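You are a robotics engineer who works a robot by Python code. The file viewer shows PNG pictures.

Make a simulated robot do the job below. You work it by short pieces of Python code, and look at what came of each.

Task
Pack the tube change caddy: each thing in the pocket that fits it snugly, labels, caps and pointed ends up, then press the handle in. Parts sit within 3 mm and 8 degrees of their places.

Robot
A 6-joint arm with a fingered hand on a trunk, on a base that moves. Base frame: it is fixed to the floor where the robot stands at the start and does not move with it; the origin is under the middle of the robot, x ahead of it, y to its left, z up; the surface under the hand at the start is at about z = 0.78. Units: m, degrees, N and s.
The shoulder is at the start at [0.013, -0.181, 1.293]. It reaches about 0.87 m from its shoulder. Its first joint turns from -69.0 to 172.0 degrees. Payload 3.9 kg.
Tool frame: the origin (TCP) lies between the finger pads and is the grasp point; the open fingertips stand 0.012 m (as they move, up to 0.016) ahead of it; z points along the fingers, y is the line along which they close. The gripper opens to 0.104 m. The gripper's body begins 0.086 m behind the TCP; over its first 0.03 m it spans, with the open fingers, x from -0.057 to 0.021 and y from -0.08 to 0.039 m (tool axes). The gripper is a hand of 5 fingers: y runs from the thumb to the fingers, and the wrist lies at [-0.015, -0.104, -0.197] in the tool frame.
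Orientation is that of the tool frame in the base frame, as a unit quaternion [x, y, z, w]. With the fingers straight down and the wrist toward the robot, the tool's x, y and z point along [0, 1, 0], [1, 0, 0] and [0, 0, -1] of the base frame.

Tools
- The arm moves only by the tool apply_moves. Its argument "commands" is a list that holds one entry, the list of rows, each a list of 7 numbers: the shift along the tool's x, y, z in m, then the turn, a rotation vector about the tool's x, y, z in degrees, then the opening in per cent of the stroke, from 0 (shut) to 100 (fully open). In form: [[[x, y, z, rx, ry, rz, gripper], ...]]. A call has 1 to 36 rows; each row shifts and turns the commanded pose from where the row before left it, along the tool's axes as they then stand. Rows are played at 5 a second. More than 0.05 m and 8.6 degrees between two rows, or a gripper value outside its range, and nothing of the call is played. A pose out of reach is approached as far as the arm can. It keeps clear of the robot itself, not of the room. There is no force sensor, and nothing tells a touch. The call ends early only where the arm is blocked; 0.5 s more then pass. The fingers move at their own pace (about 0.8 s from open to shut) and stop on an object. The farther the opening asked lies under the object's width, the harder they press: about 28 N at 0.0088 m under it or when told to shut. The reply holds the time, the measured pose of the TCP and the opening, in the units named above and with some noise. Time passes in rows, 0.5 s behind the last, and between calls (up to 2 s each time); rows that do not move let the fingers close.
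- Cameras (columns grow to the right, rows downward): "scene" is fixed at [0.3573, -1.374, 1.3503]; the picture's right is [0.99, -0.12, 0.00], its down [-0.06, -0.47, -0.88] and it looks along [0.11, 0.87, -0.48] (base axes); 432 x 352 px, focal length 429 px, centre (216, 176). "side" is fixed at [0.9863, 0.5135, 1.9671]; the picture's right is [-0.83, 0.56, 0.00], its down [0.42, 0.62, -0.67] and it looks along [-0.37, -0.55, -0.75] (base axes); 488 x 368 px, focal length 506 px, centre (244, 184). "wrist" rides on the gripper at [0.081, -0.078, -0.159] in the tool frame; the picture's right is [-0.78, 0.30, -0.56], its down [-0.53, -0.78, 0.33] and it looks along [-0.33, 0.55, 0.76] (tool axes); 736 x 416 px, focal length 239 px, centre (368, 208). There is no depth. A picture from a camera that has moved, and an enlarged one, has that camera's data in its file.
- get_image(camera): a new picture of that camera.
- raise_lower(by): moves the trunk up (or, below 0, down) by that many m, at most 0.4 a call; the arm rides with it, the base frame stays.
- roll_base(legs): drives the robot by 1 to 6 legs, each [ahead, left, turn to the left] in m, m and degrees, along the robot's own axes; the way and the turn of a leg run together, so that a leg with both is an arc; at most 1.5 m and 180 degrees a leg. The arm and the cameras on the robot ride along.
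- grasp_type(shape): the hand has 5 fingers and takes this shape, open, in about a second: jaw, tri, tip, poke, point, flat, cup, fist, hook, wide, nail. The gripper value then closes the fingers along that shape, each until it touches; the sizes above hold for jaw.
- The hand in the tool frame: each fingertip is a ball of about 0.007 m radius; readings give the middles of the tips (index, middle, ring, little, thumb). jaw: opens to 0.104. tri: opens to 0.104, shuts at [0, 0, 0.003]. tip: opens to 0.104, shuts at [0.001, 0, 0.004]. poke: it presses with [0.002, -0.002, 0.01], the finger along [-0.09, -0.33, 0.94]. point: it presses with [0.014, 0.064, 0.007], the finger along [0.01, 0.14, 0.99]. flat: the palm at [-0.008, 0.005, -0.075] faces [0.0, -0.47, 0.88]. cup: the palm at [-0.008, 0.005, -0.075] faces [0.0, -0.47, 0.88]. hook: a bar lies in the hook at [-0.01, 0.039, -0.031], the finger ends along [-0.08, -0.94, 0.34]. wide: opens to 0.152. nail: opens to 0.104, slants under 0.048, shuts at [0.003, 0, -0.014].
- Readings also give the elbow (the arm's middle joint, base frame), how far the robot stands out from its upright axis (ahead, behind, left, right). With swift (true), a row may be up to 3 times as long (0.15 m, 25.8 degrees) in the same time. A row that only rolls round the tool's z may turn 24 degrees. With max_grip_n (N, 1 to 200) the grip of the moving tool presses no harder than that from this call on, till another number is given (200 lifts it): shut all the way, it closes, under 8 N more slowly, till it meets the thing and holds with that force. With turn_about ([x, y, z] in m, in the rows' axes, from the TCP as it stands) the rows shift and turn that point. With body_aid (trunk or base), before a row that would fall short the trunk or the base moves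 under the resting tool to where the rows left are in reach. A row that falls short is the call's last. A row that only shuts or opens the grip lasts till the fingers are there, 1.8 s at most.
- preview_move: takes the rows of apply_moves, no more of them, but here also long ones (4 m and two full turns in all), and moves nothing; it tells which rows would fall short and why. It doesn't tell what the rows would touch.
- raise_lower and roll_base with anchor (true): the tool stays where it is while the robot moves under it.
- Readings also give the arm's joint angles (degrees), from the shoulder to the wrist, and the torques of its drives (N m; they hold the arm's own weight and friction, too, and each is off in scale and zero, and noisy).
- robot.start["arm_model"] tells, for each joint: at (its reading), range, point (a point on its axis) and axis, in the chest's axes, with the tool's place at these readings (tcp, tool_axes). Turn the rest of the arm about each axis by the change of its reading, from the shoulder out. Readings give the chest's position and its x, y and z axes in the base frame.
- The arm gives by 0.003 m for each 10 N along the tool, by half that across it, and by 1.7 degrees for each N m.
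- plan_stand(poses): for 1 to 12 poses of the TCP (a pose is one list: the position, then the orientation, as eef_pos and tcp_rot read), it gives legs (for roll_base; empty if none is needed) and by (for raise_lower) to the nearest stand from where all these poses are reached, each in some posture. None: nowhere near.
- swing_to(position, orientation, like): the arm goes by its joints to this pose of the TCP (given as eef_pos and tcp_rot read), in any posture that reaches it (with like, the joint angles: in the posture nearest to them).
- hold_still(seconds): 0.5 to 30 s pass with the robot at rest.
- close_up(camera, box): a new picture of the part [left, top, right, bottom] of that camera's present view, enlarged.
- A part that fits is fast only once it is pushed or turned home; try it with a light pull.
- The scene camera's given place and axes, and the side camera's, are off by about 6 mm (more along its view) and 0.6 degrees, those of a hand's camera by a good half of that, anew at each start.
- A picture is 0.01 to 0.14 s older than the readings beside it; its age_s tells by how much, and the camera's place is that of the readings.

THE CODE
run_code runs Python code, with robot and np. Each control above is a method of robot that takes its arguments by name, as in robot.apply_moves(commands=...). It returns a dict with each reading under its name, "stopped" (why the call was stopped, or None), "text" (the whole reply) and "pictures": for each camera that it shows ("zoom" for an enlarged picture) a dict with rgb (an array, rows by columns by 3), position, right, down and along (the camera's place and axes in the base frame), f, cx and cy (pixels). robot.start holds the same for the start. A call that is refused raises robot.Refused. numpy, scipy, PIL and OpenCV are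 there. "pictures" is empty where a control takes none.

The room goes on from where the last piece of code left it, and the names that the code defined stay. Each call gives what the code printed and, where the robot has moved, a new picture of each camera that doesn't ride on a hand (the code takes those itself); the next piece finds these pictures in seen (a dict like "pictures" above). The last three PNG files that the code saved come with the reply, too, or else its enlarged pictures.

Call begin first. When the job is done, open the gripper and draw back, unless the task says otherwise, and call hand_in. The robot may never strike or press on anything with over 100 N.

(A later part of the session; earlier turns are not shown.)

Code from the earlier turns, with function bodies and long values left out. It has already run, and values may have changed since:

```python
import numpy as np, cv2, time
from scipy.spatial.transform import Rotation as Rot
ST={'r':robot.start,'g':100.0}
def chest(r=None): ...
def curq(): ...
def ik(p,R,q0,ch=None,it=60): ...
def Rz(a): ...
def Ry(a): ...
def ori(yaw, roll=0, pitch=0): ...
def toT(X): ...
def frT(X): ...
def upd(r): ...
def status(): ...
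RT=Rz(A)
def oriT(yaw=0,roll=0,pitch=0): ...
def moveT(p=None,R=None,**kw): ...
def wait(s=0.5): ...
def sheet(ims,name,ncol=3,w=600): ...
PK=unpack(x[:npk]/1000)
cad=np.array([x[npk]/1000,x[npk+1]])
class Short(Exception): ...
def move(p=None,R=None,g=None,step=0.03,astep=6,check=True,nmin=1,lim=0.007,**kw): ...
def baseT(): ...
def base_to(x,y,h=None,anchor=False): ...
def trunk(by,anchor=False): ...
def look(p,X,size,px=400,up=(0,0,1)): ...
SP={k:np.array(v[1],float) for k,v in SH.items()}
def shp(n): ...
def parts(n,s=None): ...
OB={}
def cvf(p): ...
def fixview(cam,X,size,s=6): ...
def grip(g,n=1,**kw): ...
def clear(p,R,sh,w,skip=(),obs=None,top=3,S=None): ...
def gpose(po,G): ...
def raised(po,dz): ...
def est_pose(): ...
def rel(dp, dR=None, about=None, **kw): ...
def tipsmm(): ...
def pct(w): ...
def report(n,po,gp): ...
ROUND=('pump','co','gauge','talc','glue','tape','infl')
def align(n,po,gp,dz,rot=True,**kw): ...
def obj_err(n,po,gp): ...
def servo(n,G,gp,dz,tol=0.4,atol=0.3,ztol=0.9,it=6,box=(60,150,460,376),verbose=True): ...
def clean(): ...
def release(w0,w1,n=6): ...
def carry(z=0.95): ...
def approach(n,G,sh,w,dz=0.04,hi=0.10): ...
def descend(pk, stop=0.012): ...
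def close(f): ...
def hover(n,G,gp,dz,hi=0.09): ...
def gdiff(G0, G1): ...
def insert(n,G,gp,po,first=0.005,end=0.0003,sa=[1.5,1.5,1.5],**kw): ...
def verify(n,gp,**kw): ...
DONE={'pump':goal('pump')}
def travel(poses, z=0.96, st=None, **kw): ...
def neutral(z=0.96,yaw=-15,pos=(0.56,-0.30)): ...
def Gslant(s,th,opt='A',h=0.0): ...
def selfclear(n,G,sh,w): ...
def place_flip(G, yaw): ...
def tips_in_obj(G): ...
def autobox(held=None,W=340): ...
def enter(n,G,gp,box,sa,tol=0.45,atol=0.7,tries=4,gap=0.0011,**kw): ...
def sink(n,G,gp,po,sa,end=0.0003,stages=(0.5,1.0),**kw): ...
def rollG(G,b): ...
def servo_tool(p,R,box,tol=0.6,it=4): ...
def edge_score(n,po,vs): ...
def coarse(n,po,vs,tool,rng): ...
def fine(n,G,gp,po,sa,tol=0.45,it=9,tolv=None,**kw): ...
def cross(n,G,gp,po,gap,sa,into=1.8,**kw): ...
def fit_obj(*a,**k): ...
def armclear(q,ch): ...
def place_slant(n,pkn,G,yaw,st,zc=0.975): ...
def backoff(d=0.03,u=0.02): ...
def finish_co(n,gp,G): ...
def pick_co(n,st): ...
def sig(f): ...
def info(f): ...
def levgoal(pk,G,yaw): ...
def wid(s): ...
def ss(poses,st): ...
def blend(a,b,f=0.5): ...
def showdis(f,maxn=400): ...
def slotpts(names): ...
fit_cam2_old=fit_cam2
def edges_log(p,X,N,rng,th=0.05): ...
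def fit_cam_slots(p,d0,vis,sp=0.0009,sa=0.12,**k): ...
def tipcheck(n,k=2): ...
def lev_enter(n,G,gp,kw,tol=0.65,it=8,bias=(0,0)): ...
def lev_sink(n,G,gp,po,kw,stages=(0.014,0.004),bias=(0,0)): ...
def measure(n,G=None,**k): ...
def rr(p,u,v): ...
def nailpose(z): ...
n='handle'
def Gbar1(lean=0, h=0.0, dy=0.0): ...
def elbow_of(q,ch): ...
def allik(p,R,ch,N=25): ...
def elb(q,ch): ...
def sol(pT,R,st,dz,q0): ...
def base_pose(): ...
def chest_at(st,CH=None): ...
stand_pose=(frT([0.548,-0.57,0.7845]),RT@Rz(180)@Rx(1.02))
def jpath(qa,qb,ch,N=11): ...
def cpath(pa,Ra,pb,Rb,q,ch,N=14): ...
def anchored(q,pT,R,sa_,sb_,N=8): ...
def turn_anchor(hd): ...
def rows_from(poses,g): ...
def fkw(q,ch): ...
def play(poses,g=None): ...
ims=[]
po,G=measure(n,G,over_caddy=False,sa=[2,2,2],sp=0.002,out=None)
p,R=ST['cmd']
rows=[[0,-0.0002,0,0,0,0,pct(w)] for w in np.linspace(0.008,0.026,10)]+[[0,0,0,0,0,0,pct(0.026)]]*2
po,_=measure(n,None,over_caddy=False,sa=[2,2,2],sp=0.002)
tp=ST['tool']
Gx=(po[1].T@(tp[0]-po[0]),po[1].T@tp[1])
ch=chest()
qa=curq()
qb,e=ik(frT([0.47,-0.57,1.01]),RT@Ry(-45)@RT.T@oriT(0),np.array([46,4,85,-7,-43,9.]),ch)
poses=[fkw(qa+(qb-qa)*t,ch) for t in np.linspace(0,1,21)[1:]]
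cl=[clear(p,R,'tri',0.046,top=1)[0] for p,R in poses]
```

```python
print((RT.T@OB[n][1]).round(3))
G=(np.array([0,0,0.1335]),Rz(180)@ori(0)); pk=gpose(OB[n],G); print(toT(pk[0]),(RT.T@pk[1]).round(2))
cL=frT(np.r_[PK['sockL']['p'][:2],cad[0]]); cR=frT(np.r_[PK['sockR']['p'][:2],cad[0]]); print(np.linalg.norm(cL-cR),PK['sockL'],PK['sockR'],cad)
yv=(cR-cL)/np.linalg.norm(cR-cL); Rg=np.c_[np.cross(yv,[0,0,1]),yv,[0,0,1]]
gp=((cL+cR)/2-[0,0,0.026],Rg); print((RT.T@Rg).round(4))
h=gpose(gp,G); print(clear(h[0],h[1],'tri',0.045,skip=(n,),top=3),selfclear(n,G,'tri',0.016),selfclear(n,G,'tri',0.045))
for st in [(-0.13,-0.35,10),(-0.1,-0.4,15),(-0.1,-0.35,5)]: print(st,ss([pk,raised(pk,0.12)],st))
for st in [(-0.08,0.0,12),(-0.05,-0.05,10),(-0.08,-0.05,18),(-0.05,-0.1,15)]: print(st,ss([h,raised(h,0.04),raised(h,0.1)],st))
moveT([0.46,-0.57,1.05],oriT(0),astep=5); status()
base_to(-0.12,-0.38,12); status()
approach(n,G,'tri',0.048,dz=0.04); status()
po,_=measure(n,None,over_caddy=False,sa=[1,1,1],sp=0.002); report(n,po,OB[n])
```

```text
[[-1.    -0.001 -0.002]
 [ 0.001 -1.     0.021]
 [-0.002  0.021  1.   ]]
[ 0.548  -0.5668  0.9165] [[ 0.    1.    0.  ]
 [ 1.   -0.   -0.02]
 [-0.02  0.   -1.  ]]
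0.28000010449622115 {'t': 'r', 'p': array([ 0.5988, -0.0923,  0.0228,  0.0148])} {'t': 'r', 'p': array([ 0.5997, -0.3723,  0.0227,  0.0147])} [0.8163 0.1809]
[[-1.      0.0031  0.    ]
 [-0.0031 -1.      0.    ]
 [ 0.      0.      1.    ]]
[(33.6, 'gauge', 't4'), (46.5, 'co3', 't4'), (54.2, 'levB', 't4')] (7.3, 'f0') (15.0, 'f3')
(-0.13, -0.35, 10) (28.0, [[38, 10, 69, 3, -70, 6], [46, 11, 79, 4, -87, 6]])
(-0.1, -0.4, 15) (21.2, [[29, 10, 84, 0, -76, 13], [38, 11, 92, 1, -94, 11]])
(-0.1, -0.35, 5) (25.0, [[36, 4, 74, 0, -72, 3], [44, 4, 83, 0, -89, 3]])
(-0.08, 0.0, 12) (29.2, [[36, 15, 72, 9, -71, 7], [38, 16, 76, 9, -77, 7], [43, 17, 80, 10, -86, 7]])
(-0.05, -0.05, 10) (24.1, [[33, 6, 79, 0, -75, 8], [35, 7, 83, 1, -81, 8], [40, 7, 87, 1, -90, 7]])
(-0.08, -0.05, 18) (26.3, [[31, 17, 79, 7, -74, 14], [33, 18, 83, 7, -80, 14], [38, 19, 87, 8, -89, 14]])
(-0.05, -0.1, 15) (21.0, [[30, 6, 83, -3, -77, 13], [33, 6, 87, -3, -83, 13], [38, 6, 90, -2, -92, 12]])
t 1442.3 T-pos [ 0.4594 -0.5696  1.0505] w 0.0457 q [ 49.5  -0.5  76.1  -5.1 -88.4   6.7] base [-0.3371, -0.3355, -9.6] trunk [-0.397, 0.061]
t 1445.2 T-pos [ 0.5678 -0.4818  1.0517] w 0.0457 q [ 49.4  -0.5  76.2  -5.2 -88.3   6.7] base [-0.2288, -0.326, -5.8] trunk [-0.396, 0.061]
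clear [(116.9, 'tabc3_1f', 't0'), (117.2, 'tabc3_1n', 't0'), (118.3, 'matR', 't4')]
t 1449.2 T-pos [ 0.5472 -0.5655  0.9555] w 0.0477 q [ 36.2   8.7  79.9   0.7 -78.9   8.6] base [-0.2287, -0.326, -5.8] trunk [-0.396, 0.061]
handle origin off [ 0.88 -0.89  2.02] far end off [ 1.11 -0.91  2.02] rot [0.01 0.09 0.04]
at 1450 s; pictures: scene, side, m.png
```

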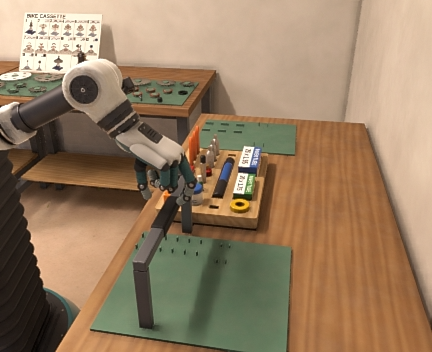

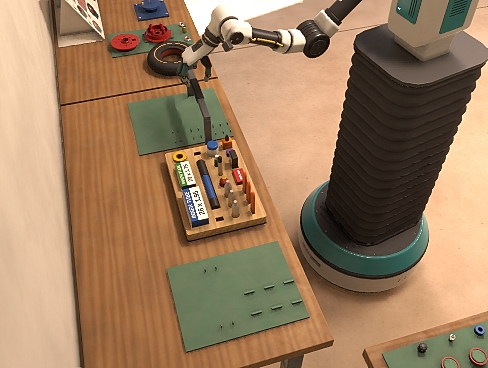

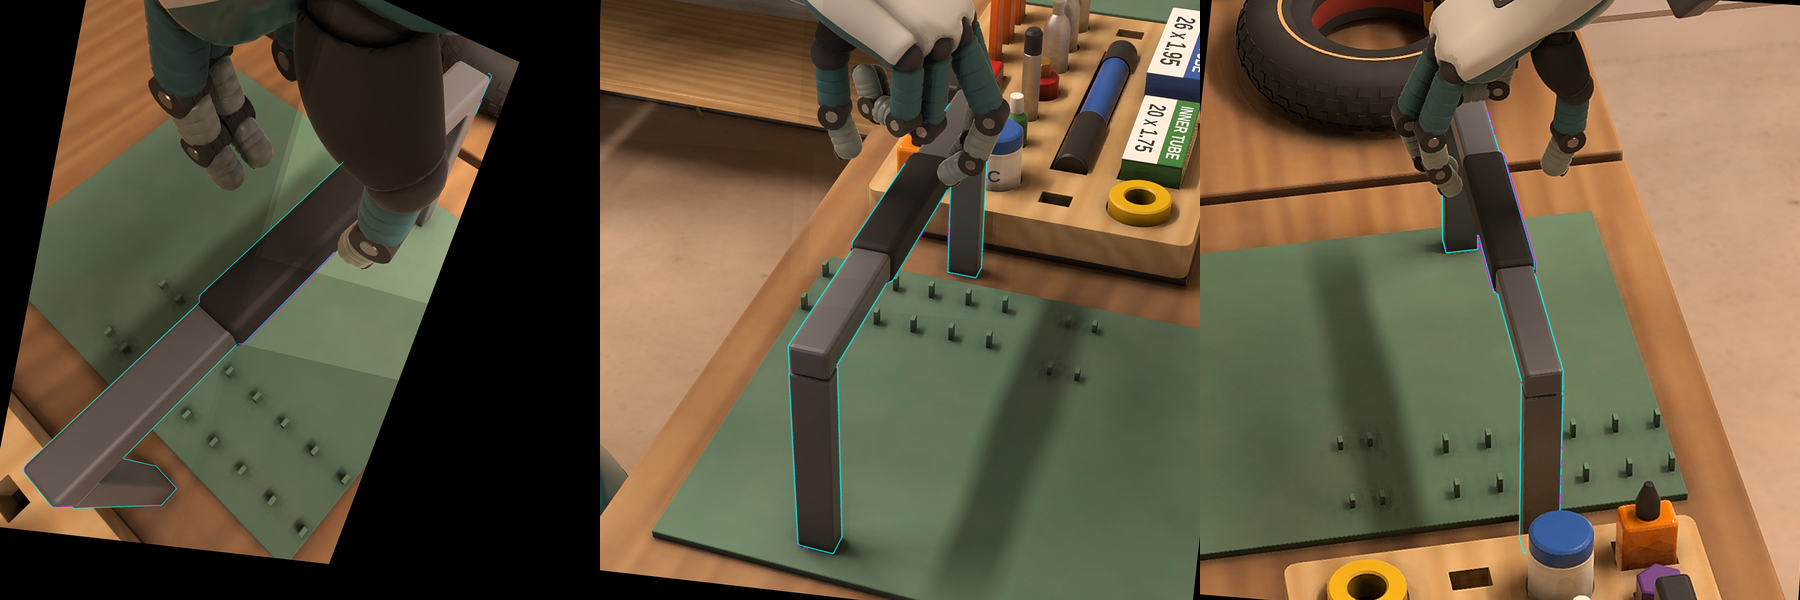

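```python
OB[n]=blend(OB[n],po,0.4)
G=(np.array([-0.001,0,0.1335]),Rz(180)@ori(0)); pk=gpose(OB[n],G)
descend(pk)
po,Gx,tt=tipcheck(n,1)
close(200)
tp=est_pose(); G=(OB[n][1].T@(tp[0]-OB[n][0]),OB[n][1].T@tp[1])
rel([0,0,0.004],step=0.002); rel([0,0,0.022],step=0.005); wait(0.5)
G0=G
po,G=measure(n,G,over_caddy=False,sa=[3,3,3],sp=0.004,rngs=(0.006,0.003,0.002,0.0012))
print(gdiff(G0,G),tips_in_obj(G),ST['r']['gripper_width'],tipsmm()); report(n,po,OB[n])
```

```text
at pick, off [1.  0.8 0.8] corr [0.6 0.7 0.7]
tips [[-32.9, -9.0, 130.3], [30.6, -0.9, 130.0]] z 914.8 obj [ 548.7873 -570.1674  785.0694]
w 0.0173 [[7.1, 14.8, 3.8], [-11.4, 14.2, 4.3], [-25.6, -7.4, -61.0], [-35.8, -7.4, -66.0], [-0.6, -20.2, 2.1]]
(array([-4.0593, -3.2331, -0.4331]), array([ 0.9352, -0.474 , -1.5803])) [[-17.5, -9.1, 129.3], [16.9, -0.4, 132.0]] 0.0166 [[5.8, 14.2, 4.7], [-12.0, 14.9, 4.5], [-24.7, -5.4, -66.0], [-36.4, -5.4, -70.8], [-4.1, -19.8, 1.4]]
handle origin off [-1.52 -5.39 26.1 ] far end off [ 0.4  -4.13 26.06] rot [-0.5   0.82  1.58]
at 1461 s; pictures: scene, side, m.png
```

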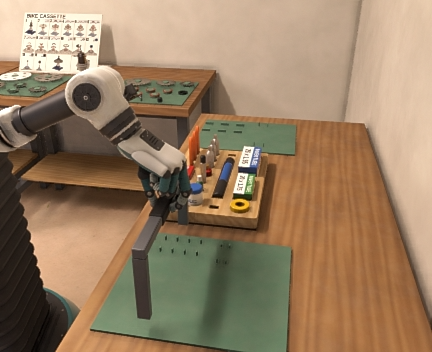

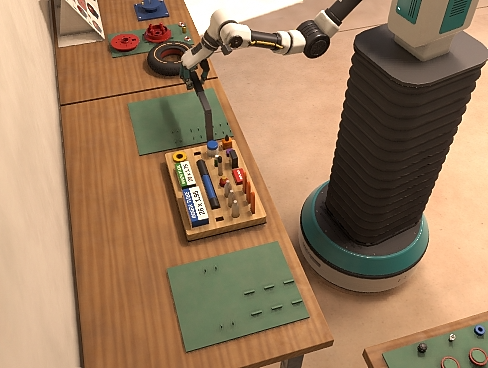

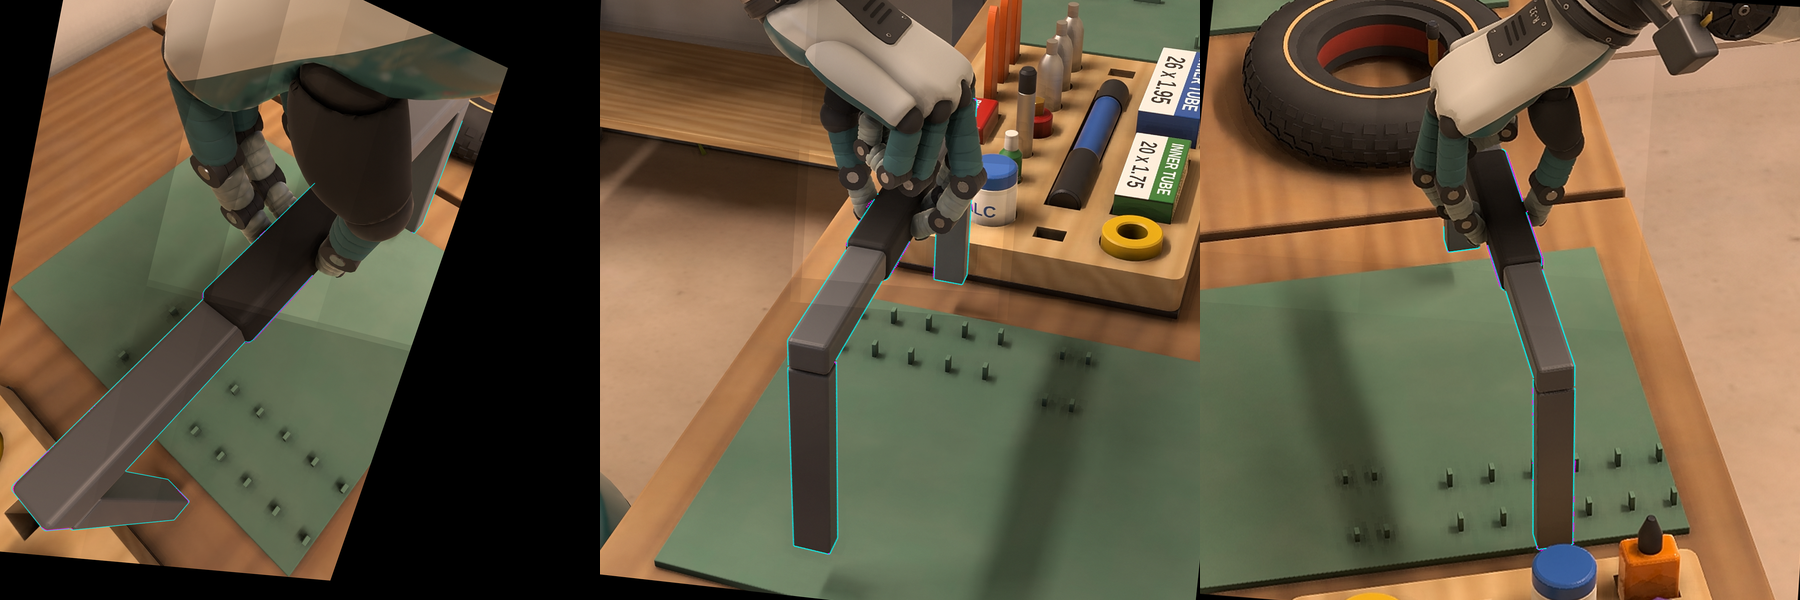

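```python
for i in range(4):
    wait(1.0); G0=G
    po,G=measure(n,G,over_caddy=False,sa=[2,2,2],sp=0.002,out=None)
    print(toT(po[0])*1000,np.degrees(RT.T@Rot.from_matrix(po[1]@gp[1].T).as_rotvec()).round(2),ST['r']['gripper_width'],[tipsmm()[k] for k in (0,1,4)])
```

```text
[ 548.0728 -575.2451  810.1321] [-1.67  0.18  0.98] 0.0159 [[5.8, 14.2, 4.7], [-12.7, 13.6, 4.1], [-4.4, -21.4, 2.4]]
[ 548.1519 -575.2674  810.1276] [-1.68  0.13  1.05] 0.0159 [[5.8, 14.2, 4.7], [-12.7, 13.6, 4.1], [-4.4, -21.4, 2.4]]
[ 548.1449 -575.2695  810.1311] [-1.67  0.13  1.05] 0.0159 [[5.8, 14.2, 4.7], [-12.7, 13.6, 4.1], [-4.4, -21.4, 2.4]]
[ 548.1344 -575.2532  810.1221] [-1.67  0.13  1.04] 0.0159 [[5.8, 14.2, 4.7], [-12.7, 13.6, 4.1], [-4.4, -21.4, 2.4]]
at 1467 s; pictures: scene, side, 5659_zoom.png, 5660_zoom.png, 5661_zoom.png
```

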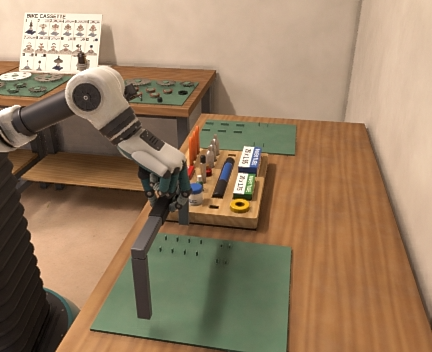

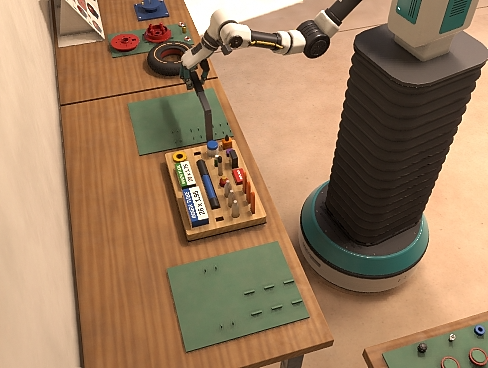

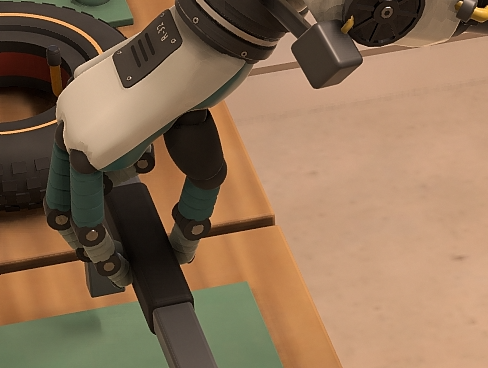

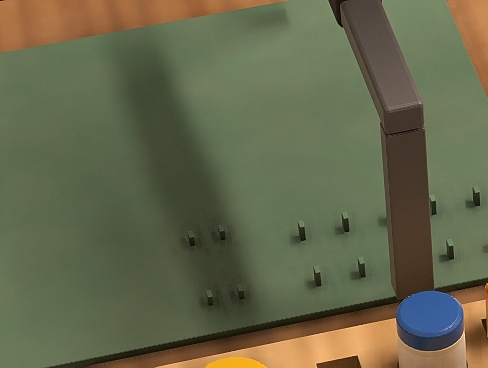

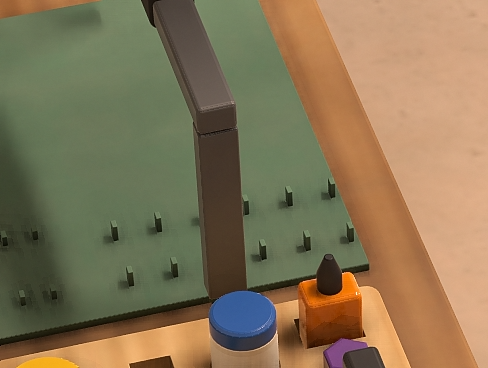

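```python
st=(-0.07,-0.02,12); h=gpose(gp,G); b=baseT()
carry(1.05)
off=toT(h[0])[:2]-np.array(st[:2]); off=(Rz(b[2]-st[2])@np.r_[off,0])[:2]
moveT([b[0]+off[0],b[1]+off[1],1.05],Rz(b[2]-st[2])@h[1],step=0.01,astep=2)
base_to(*st); status()
move(np.r_[h[0][:2],1.05],h[1],step=0.005,astep=1); wait(0.5)
fit_cam2=fit_cam2_old; kw=dict(sv=(0.1,0.2,0.2))
G0=G; po,G=measure(n,G,over_caddy=False,sa=[2,2,2],sp=0.003,rngs=(0.006,0.003,0.002,0.0012),out=None); report(n,po,gp); print(gdiff(G0,G))
align(n,po,gp,0.026+0.022,rot=True,step=0.008); wait(0.5); status()
G0=G; po,G=measure(n,G,sa=[2,2,2],sp=0.002,rngs=(0.004,0.002,0.0012,0.0008),**kw); report(n,po,gp); print(gdiff(G0,G))
```

```text
t 1472.8 T-pos [ 0.6051 -0.2316  1.0507] w 0.0162 q [ 44.7  13.   83.5   5.1 -91.1   9.4] base [-0.0753, -0.0012, -5.5] trunk [-0.396, 0.061]
handle origin off [  0.7   -0.98 124.93] far end off [ -1.37  -1.28 124.91] rot [ 0.12 -0.83  0.01]
(array([0.8549, 1.9338, 0.4328]), array([-0.8644,  0.0448, -0.0211]))
t 1477.5 T-pos [ 0.6035 -0.2283  0.9731] w 0.0164 q [ 38.2  11.7  79.6   4.3 -81.1   9.9] base [-0.0753, -0.0012, -5.5] trunk [-0.396, 0.061]
Traceback (most recent call last):
  File "code191", line 10, in <module>
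    G0=G; po,G=measure(n,G,sa=[2,2,2],sp=0.002,rngs=(0.004,0.002,0.0012,0.0008),**kw); report(n,po,gp); print(gdiff(G0,G))
               ~~~~~~~^^^^^^^^^^^^^^^^^^^^^^^^^^^^^^^^^^^^^^^^^^^^^^^^^^^^^^^^^^^^^^^
  File "code146", line 3, in measure
    if G is None or ST['r']['gripper_width']>0.004: return measure0(n,G,**k)
                                                           ~~~~~~~~^^^^^^^^^
Short: poor fit or lost: 314/553 w 0.0152
at 1478 s; pictures: scene, side, m.png
```

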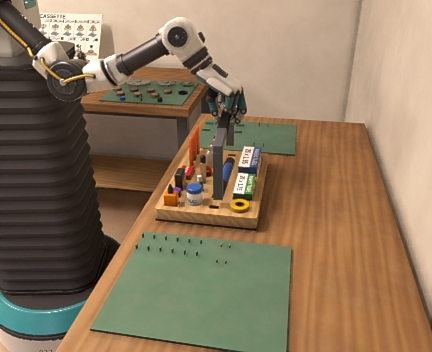

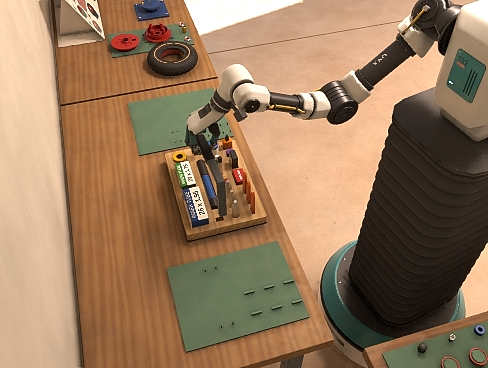

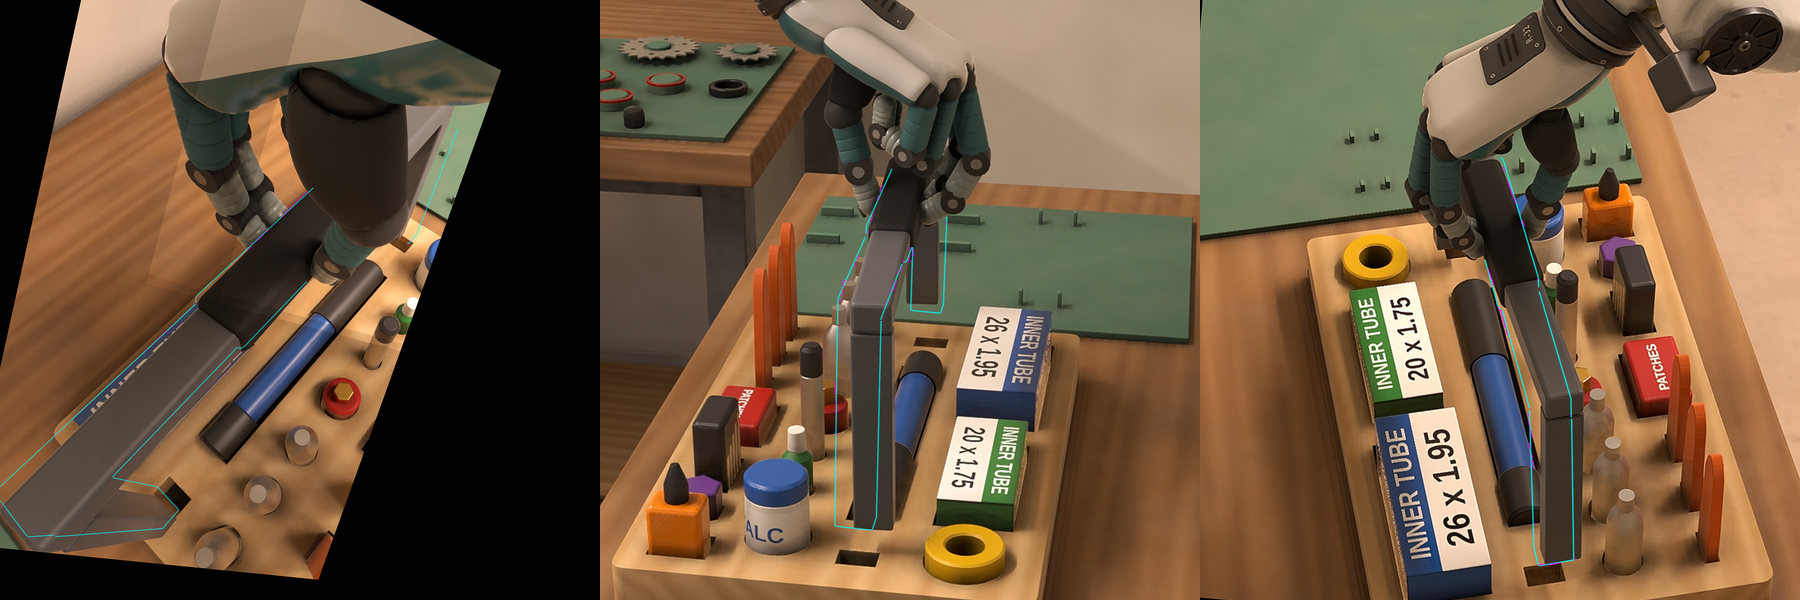

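```python
def hm(G,out='m.png',big=True):
    last=None
    for rngs,sa_ in [((0.003,0.002,0.0012,0.0008),[1.5,1.5,1.5]),((0.012,0.008,0.005,0.003,0.002,0.0012,0.0008),[4,4,4]),((0.02,0.012,0.008,0.005,0.003,0.002,0.0012,0.0008),[6,6,6])]:
        try:
            po,G2=measure(n,G,sa=sa_,sp=0.002 if rngs[0]<0.005 else 0.008,rngs=rngs,out=out,**kw)
            if rngs[0]>0.005: po,G2=measure(n,G2,sa=[1.5,1.5,1.5],sp=0.002,rngs=(0.003,0.002,0.0012,0.0008),out=out,**kw)
            return po,G2
        except Short as e: last=e; print('   refit',e)
    raise last
def legs(po):
    return [toT(po[0]+po[1]@[0,y,0]-c)*1000 for y,c in [(-0.14,cL),(0.14,cR)]]
def show(po,tag=''):
    L,R_=legs(po); a=np.degrees(RT.T@Rot.from_matrix(po[1]@gp[1].T).as_rotvec())
    print(tag,'L',L.round(2),'R',R_.round(2),'rot',a.round(2),'w',ST['r']['gripper_width'])
po,G=hm(G); show(po); print(tips_in_obj(G),[tipsmm()[k] for k in (0,1,4)])
print([ (k,v) for k,v in ST['vs'][0].items() if k in('inl',)] , list(ST['vs'][0].keys()))
```

```text
L [-2.87  7.31 27.78] R [ 3.85  7.56 18.75] rot [1.85 0.02 1.38] w 0.0151
[[-16.3, -8.9, 129.9], [17.6, -1.3, 131.1]] [[8.1, 12.8, 3.7], [-9.4, 14.4, 3.9], [-1.3, -20.6, 2.9]]
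[] ['position', 'right', 'down', 'along', 'f', 'cx', 'cy', 'rgb', 'vis', 'C', 'ob', 'sil']
at 1479 s; pictures: scene, side, m.png
```

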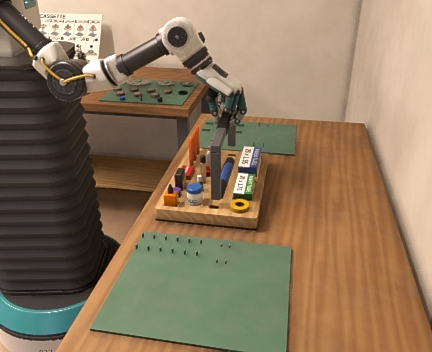

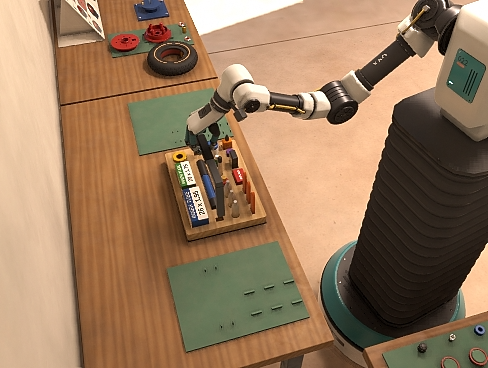

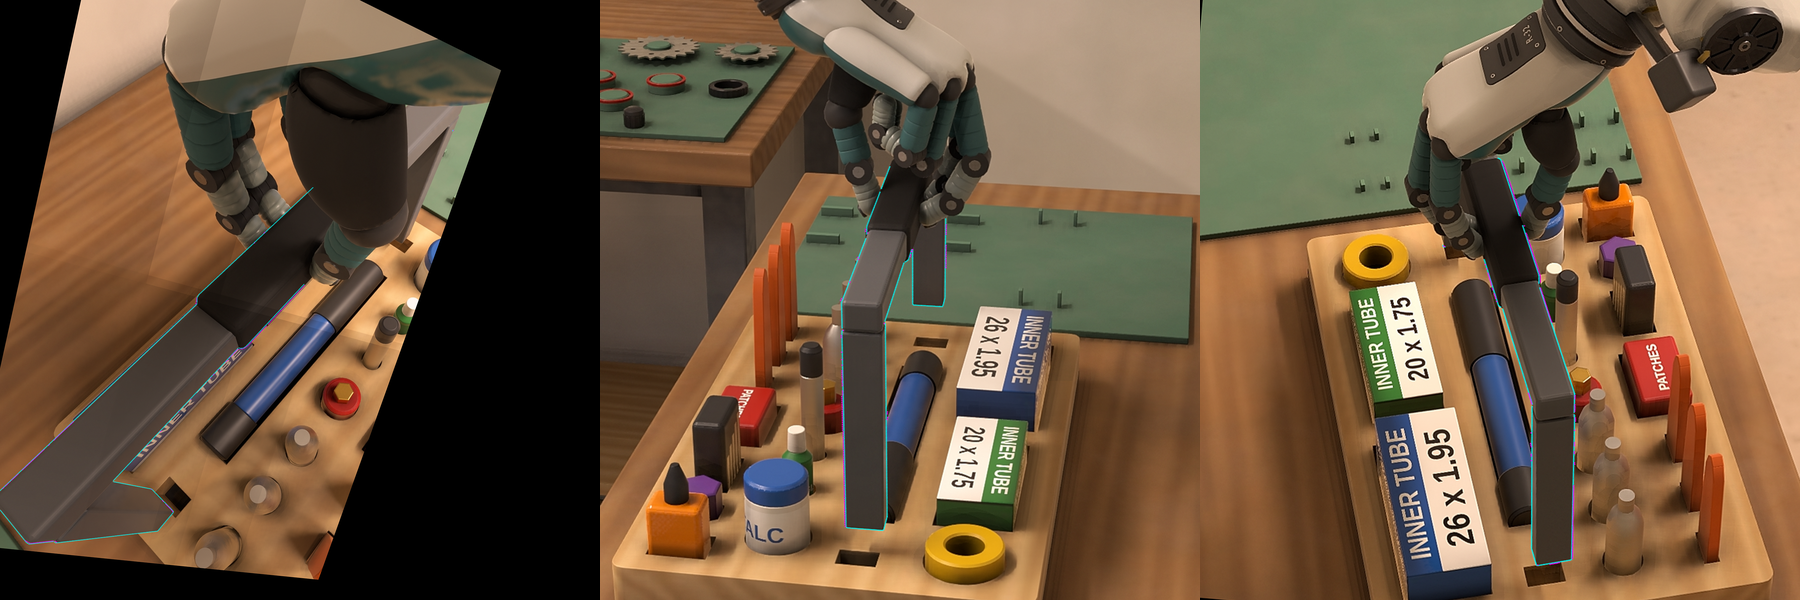

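```python
s0=SP[n].copy(); ST['quiet']=False
r=fit_obj(n,*po,ST['vs'],sp=0.002,sa=2,rngs=(0.002,0.0012,0.0008),sv=np.array([0.1,0.2,0.2]),ss=1.0); print(r[2]); ST['quiet']=True
SP[n]=np.array(r[2])
for P in parts(n): print(P.min(0)*1000,P.max(0)*1000)
grip(pct(0.0175),n=3); wait(0.5); print(ST['r']['gripper_width'],tipsmm())
for i in range(6):
    rel([0,0,0.002*(-1)**i],check=False)
    po,G=hm(G,out=None if i<5 else 'm.png'); show(po,i)
```

```text
handle d [-0.01  0.16 -0.48 -0.04  0.09 -0.1 ] sd [0.09 0.09 0.16 0.02 0.02 0.01] inl ['645/789', '427/458', '447/482'] ('s', array([ 21.6,  13.5, 122.1, 293.6,  16.6,  25.6, 107.3,  21.3])) [-0.07 -0.06 -0.13  0.19  0.22  0.02]
[ 21.609   13.4907 122.0724 293.6233  16.6291  25.6063 107.2784  21.3072]
[-10.8045 133.2547   0.    ] [ 10.8045 146.7453 122.0724]
[ -10.8045 -146.7453    0.    ] [  10.8045 -133.2547  122.0724]
[ -10.8045 -146.8117  122.0724] [ 10.8045 146.8117 138.7015]
[-12.8032 -53.6392 119.7334] [ 12.8032  53.6392 141.0406]
0.0169 [[8.9, 15.5, 3.6], [-8.9, 16.0, 3.3], [-25.1, -7.4, -56.1], [-36.8, -8.0, -61.3], [-0.2, -16.2, 3.4]]
   refit poor fit or lost: 448/998 w 0.0168
   refit poor fit or lost: 482/987 w 0.0168
   refit poor fit or lost: 427/992 w 0.0168
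Traceback (most recent call last):
  File "code193", line 8, in <module>
    po,G=hm(G,out=None if i<5 else 'm.png'); show(po,i)
         ~~^^^^^^^^^^^^^^^^^^^^^^^^^^^^^^^^
  File "code192", line 9, in hm
    raise last
  File "code192", line 5, in hm
    po,G2=measure(n,G,sa=sa_,sp=0.002 if rngs[0]<0.005 else 0.008,rngs=rngs,out=out,**kw)
          ~~~~~~~^^^^^^^^^^^^^^^^^^^^^^^^^^^^^^^^^^^^^^^^^^^^^^^^^^^^^^^^^^^^^^^^^^^^^^^^
  File "code146", line 3, in measure
    if G is None or ST['r']['gripper_width']>0.004: return measure0(n,G,**k)
                                                           ~~~~~~~~^^^^^^^^^
Short: poor fit or lost: 427/992 w 0.0168
at 1482 s; pictures: scene, side, 5831_zoom.png, 5832_zoom.png, 5833_zoom.png
```

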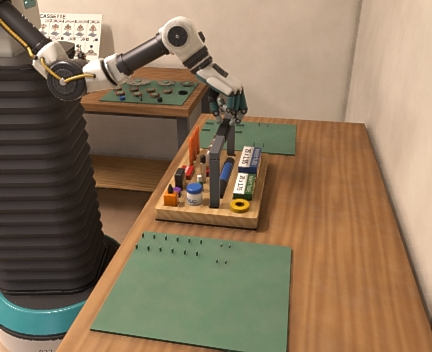

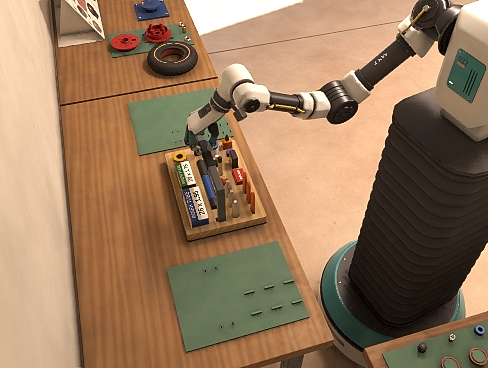

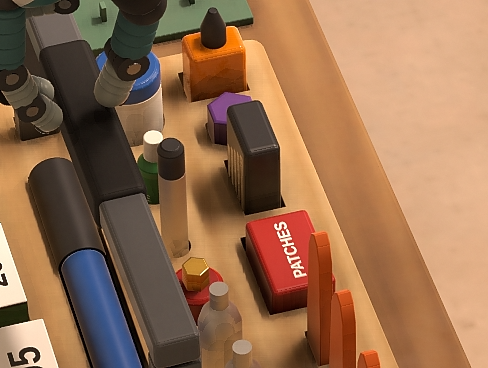

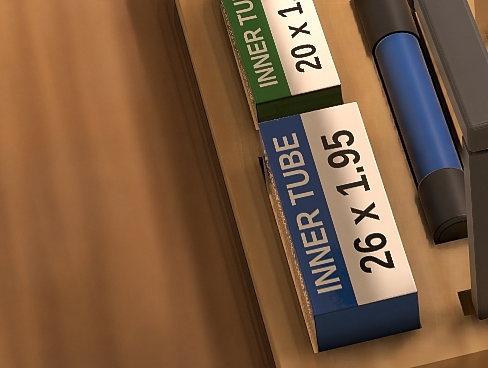

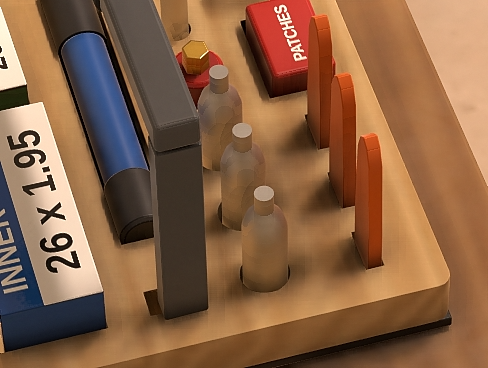

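```python
c=frT([0.6,-0.23,0.89])
sheet([fixview('scene',c,0.12)['rgb'],fixview('side',c,0.17)['rgb']],'f.png',2,900)
ims=[]
for c in [cL,cR]:
    for cam in ['scene','side']: ims.append(look(fixview(cam,c,0.03),c,0.08,450)['rgb'])
sheet(ims,'g.png',4,450)
p,R=est_pose(); print(toT(p),tipsmm())
```

```text
[ 0.6034 -0.2275  0.9743] [[8.9, 15.5, 3.6], [-8.9, 16.0, 3.3], [-25.1, -7.4, -56.1], [-36.8, -8.0, -61.3], [-0.1, -16.5, 3.4]]
at 1482 s; pictures: f.png, g.png
```

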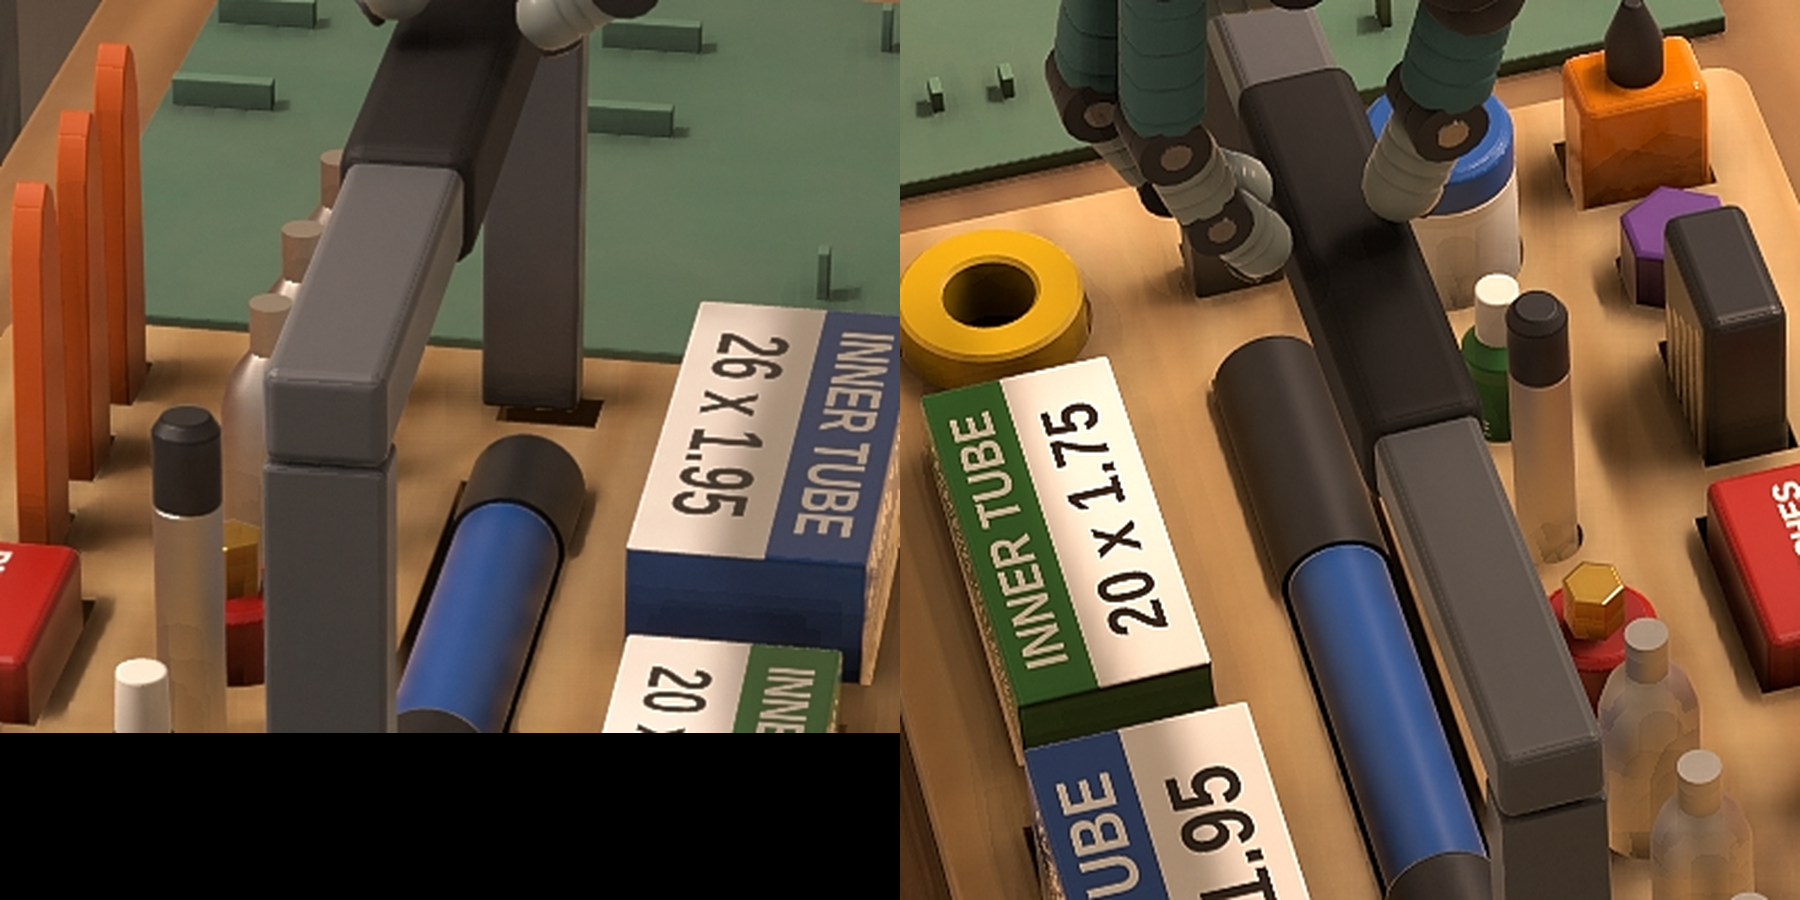

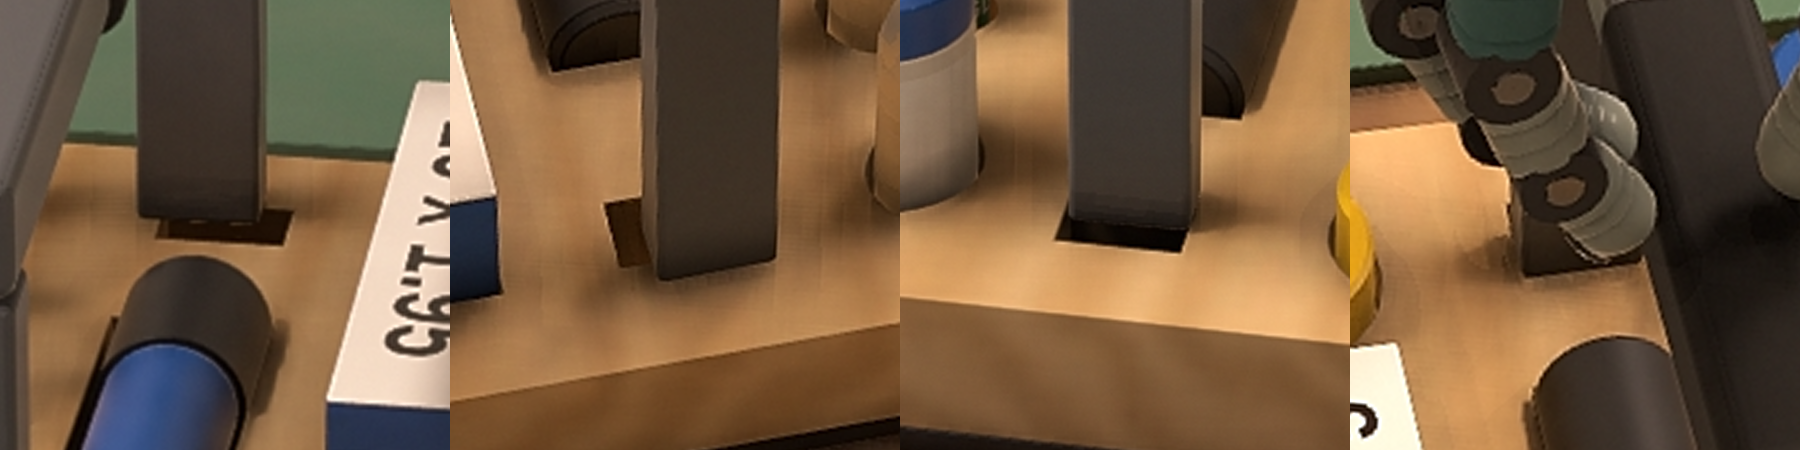

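```python
release(0.022,0.046,6)
OB[n]=(frT([0.5975,-0.2245,cad[0]]),RT@Rz(1.3)@RT.T@gp[1])
po,_=measure(n,None,sa=[2,2,2],sp=0.004,rngs=(0.006,0.003,0.002,0.0012,0.0008),**kw); OB[n]=po; show(po)
ST['quiet']=False
r=fit_obj(n,*po,ST['vs'],sp=0.002,sa=2,rngs=(0.002,0.0012,0.0008),sv=np.array([0.1,0.2,0.2]),ss=1.0); print(r[2]); show(r[:2]); ST['quiet']=True
for k_ in ['levA','levB','levC','co1','gauge','pump']:
    p_,_=measure(k_,None,sa=[1.5,1.5,0.1 if shp(k_) in ROUND else 1.5],sp=0.001,out=None,rngs=(0.002,0.0012,0.0008),**kw); report(k_,p_,DONE[k_])
po,_=measure(n,None,sa=[1,1,1],sp=0.001,**kw)
```

```text
L [-4.96  5.72  0.01] R [0.8  5.79 0.37] rot [-0.07  0.    1.18] w 0.0453
handle d [-0.04  0.11 -0.46 -0.05 -0.01 -0.  ] sd [0.08 0.1  0.21 0.03 0.02 0.01] inl ['683/741', '412/463', '477/507'] ('s', array([ 21.7,  13.3, 123.1, 293.6,  15.8,  25.4, 107. ,  21.7])) [ 0.02 -0.05  0.01  0.07  0.07  0.16]
[ 21.7101  13.2665 123.1338 293.5832  15.7881  25.4086 106.9693  21.7305]
 L [-4.98  5.74 -0.58] R [0.76 5.82 0.04] rot [-0.13 -0.    1.17] w 0.0453
levA origin off [0.62 0.34 0.46] far end off [0.61 0.69 0.46] rot [-0.18 -0.    1.47]
levB origin off [0.29 0.89 0.39] far end off [0.17 0.53 0.39] rot [ 0.19 -0.06  0.96]
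levC origin off [-0.24  0.69  0.39] far end off [-0.21  0.92  0.39] rot [-0.12  0.02  0.82]
co1 origin off [-0.2   0.17  0.53] far end off [-0.13  0.23  0.53] rot [-0.04  0.04  0.  ]
gauge origin off [ 0.1   0.77 -0.11] far end off [-0.    0.35 -0.12] rot [ 0.23 -0.06  0.  ]
pump origin off [ 1.26  0.69 -0.14] far end off [1.27 0.69 0.35] rot [-0.14  0.35  0.  ]
at 1489 s; pictures: scene, side, m.png
```

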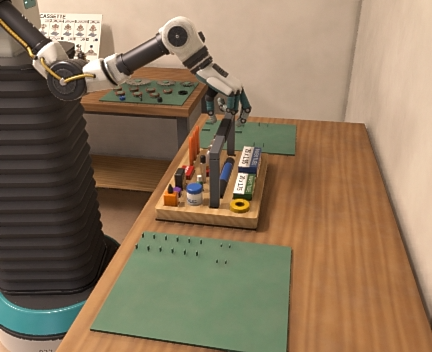

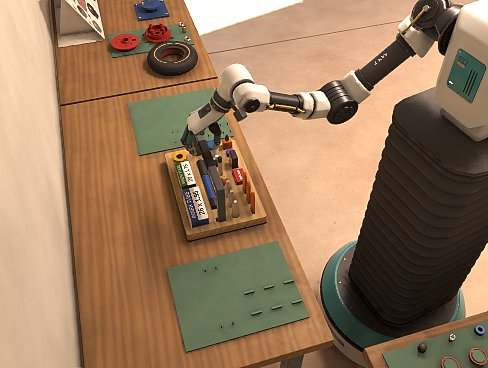

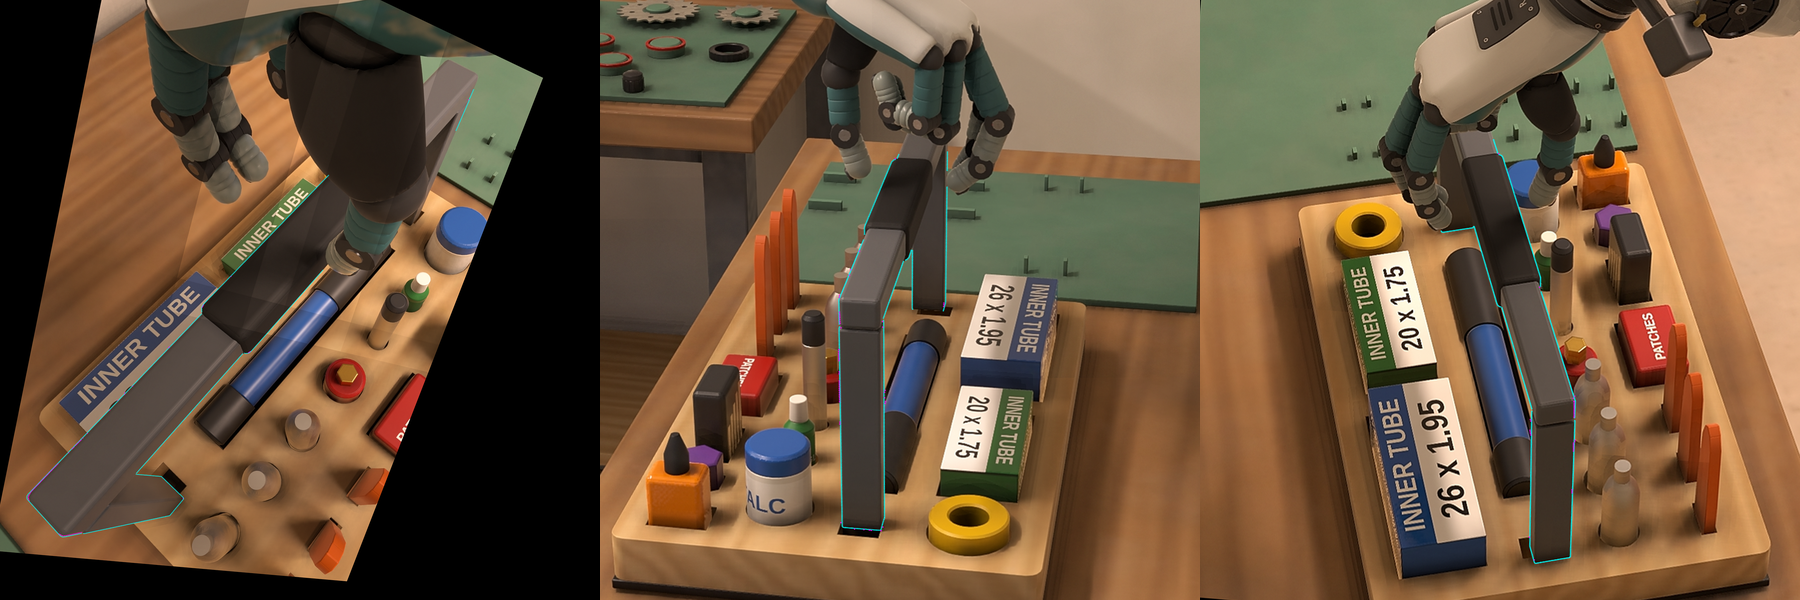

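```python
SP[n]=np.array([21.7,13.4,122.4,293.6,16.4,25.5,107.2,21.5])
G=(np.array([-0.001,0,0.1335]),Rz(180)@ori(0)); pk=gpose(OB[n],G)
move(raised(pk,0.012)[0],pk[1],step=0.005,check=False); wait(0.5)
po,_=measure(n,None,sa=[1,1,1],sp=0.001,out=None,**kw); tp=ST['tool']; d=raised(pk,0.012)[0]-tp[0]; print(toT(d)*1000)
rel(d+[0,0,-0.012],step=0.004,check=False); wait(0.5)
grip(pct(0.020),n=4); wait(0.5); print(ST['r']['gripper_width'],tipsmm())
po,_=measure(n,None,sa=[2,2,2],sp=0.002,out=None,**kw); show(po,'gripped'); tp=ST['tool']; G=(po[1].T@(tp[0]-po[0]),po[1].T@tp[1]); print(tips_in_obj(G))
rel([0,0,0.003],step=0.0015,check=False)
for i in range(6):
    po,G=hm(G,out=None if i<5 else 'm.png'); show(po,i)
    if i<5: rel([0,0,0.0006*(-1)**i],check=False)
print(tips_in_obj(G),tipsmm())
```

```text
[0.6805 0.1156 0.0051]
0.0225 [[7.8, 17.2, 4.1], [-9.2, 17.8, 4.0], [-25.1, -3.9, -66.2], [-36.7, -5.5, -71.4], [0.2, -17.4, 2.7]]
gripped L [-4.62  5.49  0.27] R [0.58 5.56 0.49] rot [-0.06  0.95  1.06] w 0.0231
[[-17.5, -8.3, 131.1], [18.5, -0.2, 132.5]]
0 L [-4.58  3.63  0.21] R [-1.37  3.68  3.43] rot [-0.67  1.1   0.65] w 0.0233
1 L [-4.56  3.68  0.22] R [-1.37  3.73  3.45] rot [-0.67  1.1   0.65] w 0.0233
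2 L [-3.88  4.72  0.21] R [-0.09  4.77  2.96] rot [-0.57  0.89  0.77] w 0.0243
3 L [-4.43  5.96  2.03] R [0.76 6.02 1.91] rot [0.01 0.89 1.06] w 0.0243
4 L [-4.33  5.85  1.33] R [0.82 5.92 1.23] rot [0.01 0.91 1.05] w 0.0243
5 L [-4.11  5.58  2.24] R [1.02 5.65 1.98] rot [0.04 0.91 1.05] w 0.0243
[[-17.5, -7.4, 132.0], [18.9, -0.4, 132.7]] [[7.4, 18.2, 3.1], [-9.2, 18.6, 2.4], [-25.1, -3.9, -66.2], [-36.7, -5.5, -71.4], [0.4, -18.2, 1.8]]
at 1503 s; pictures: scene, side, m.png
```

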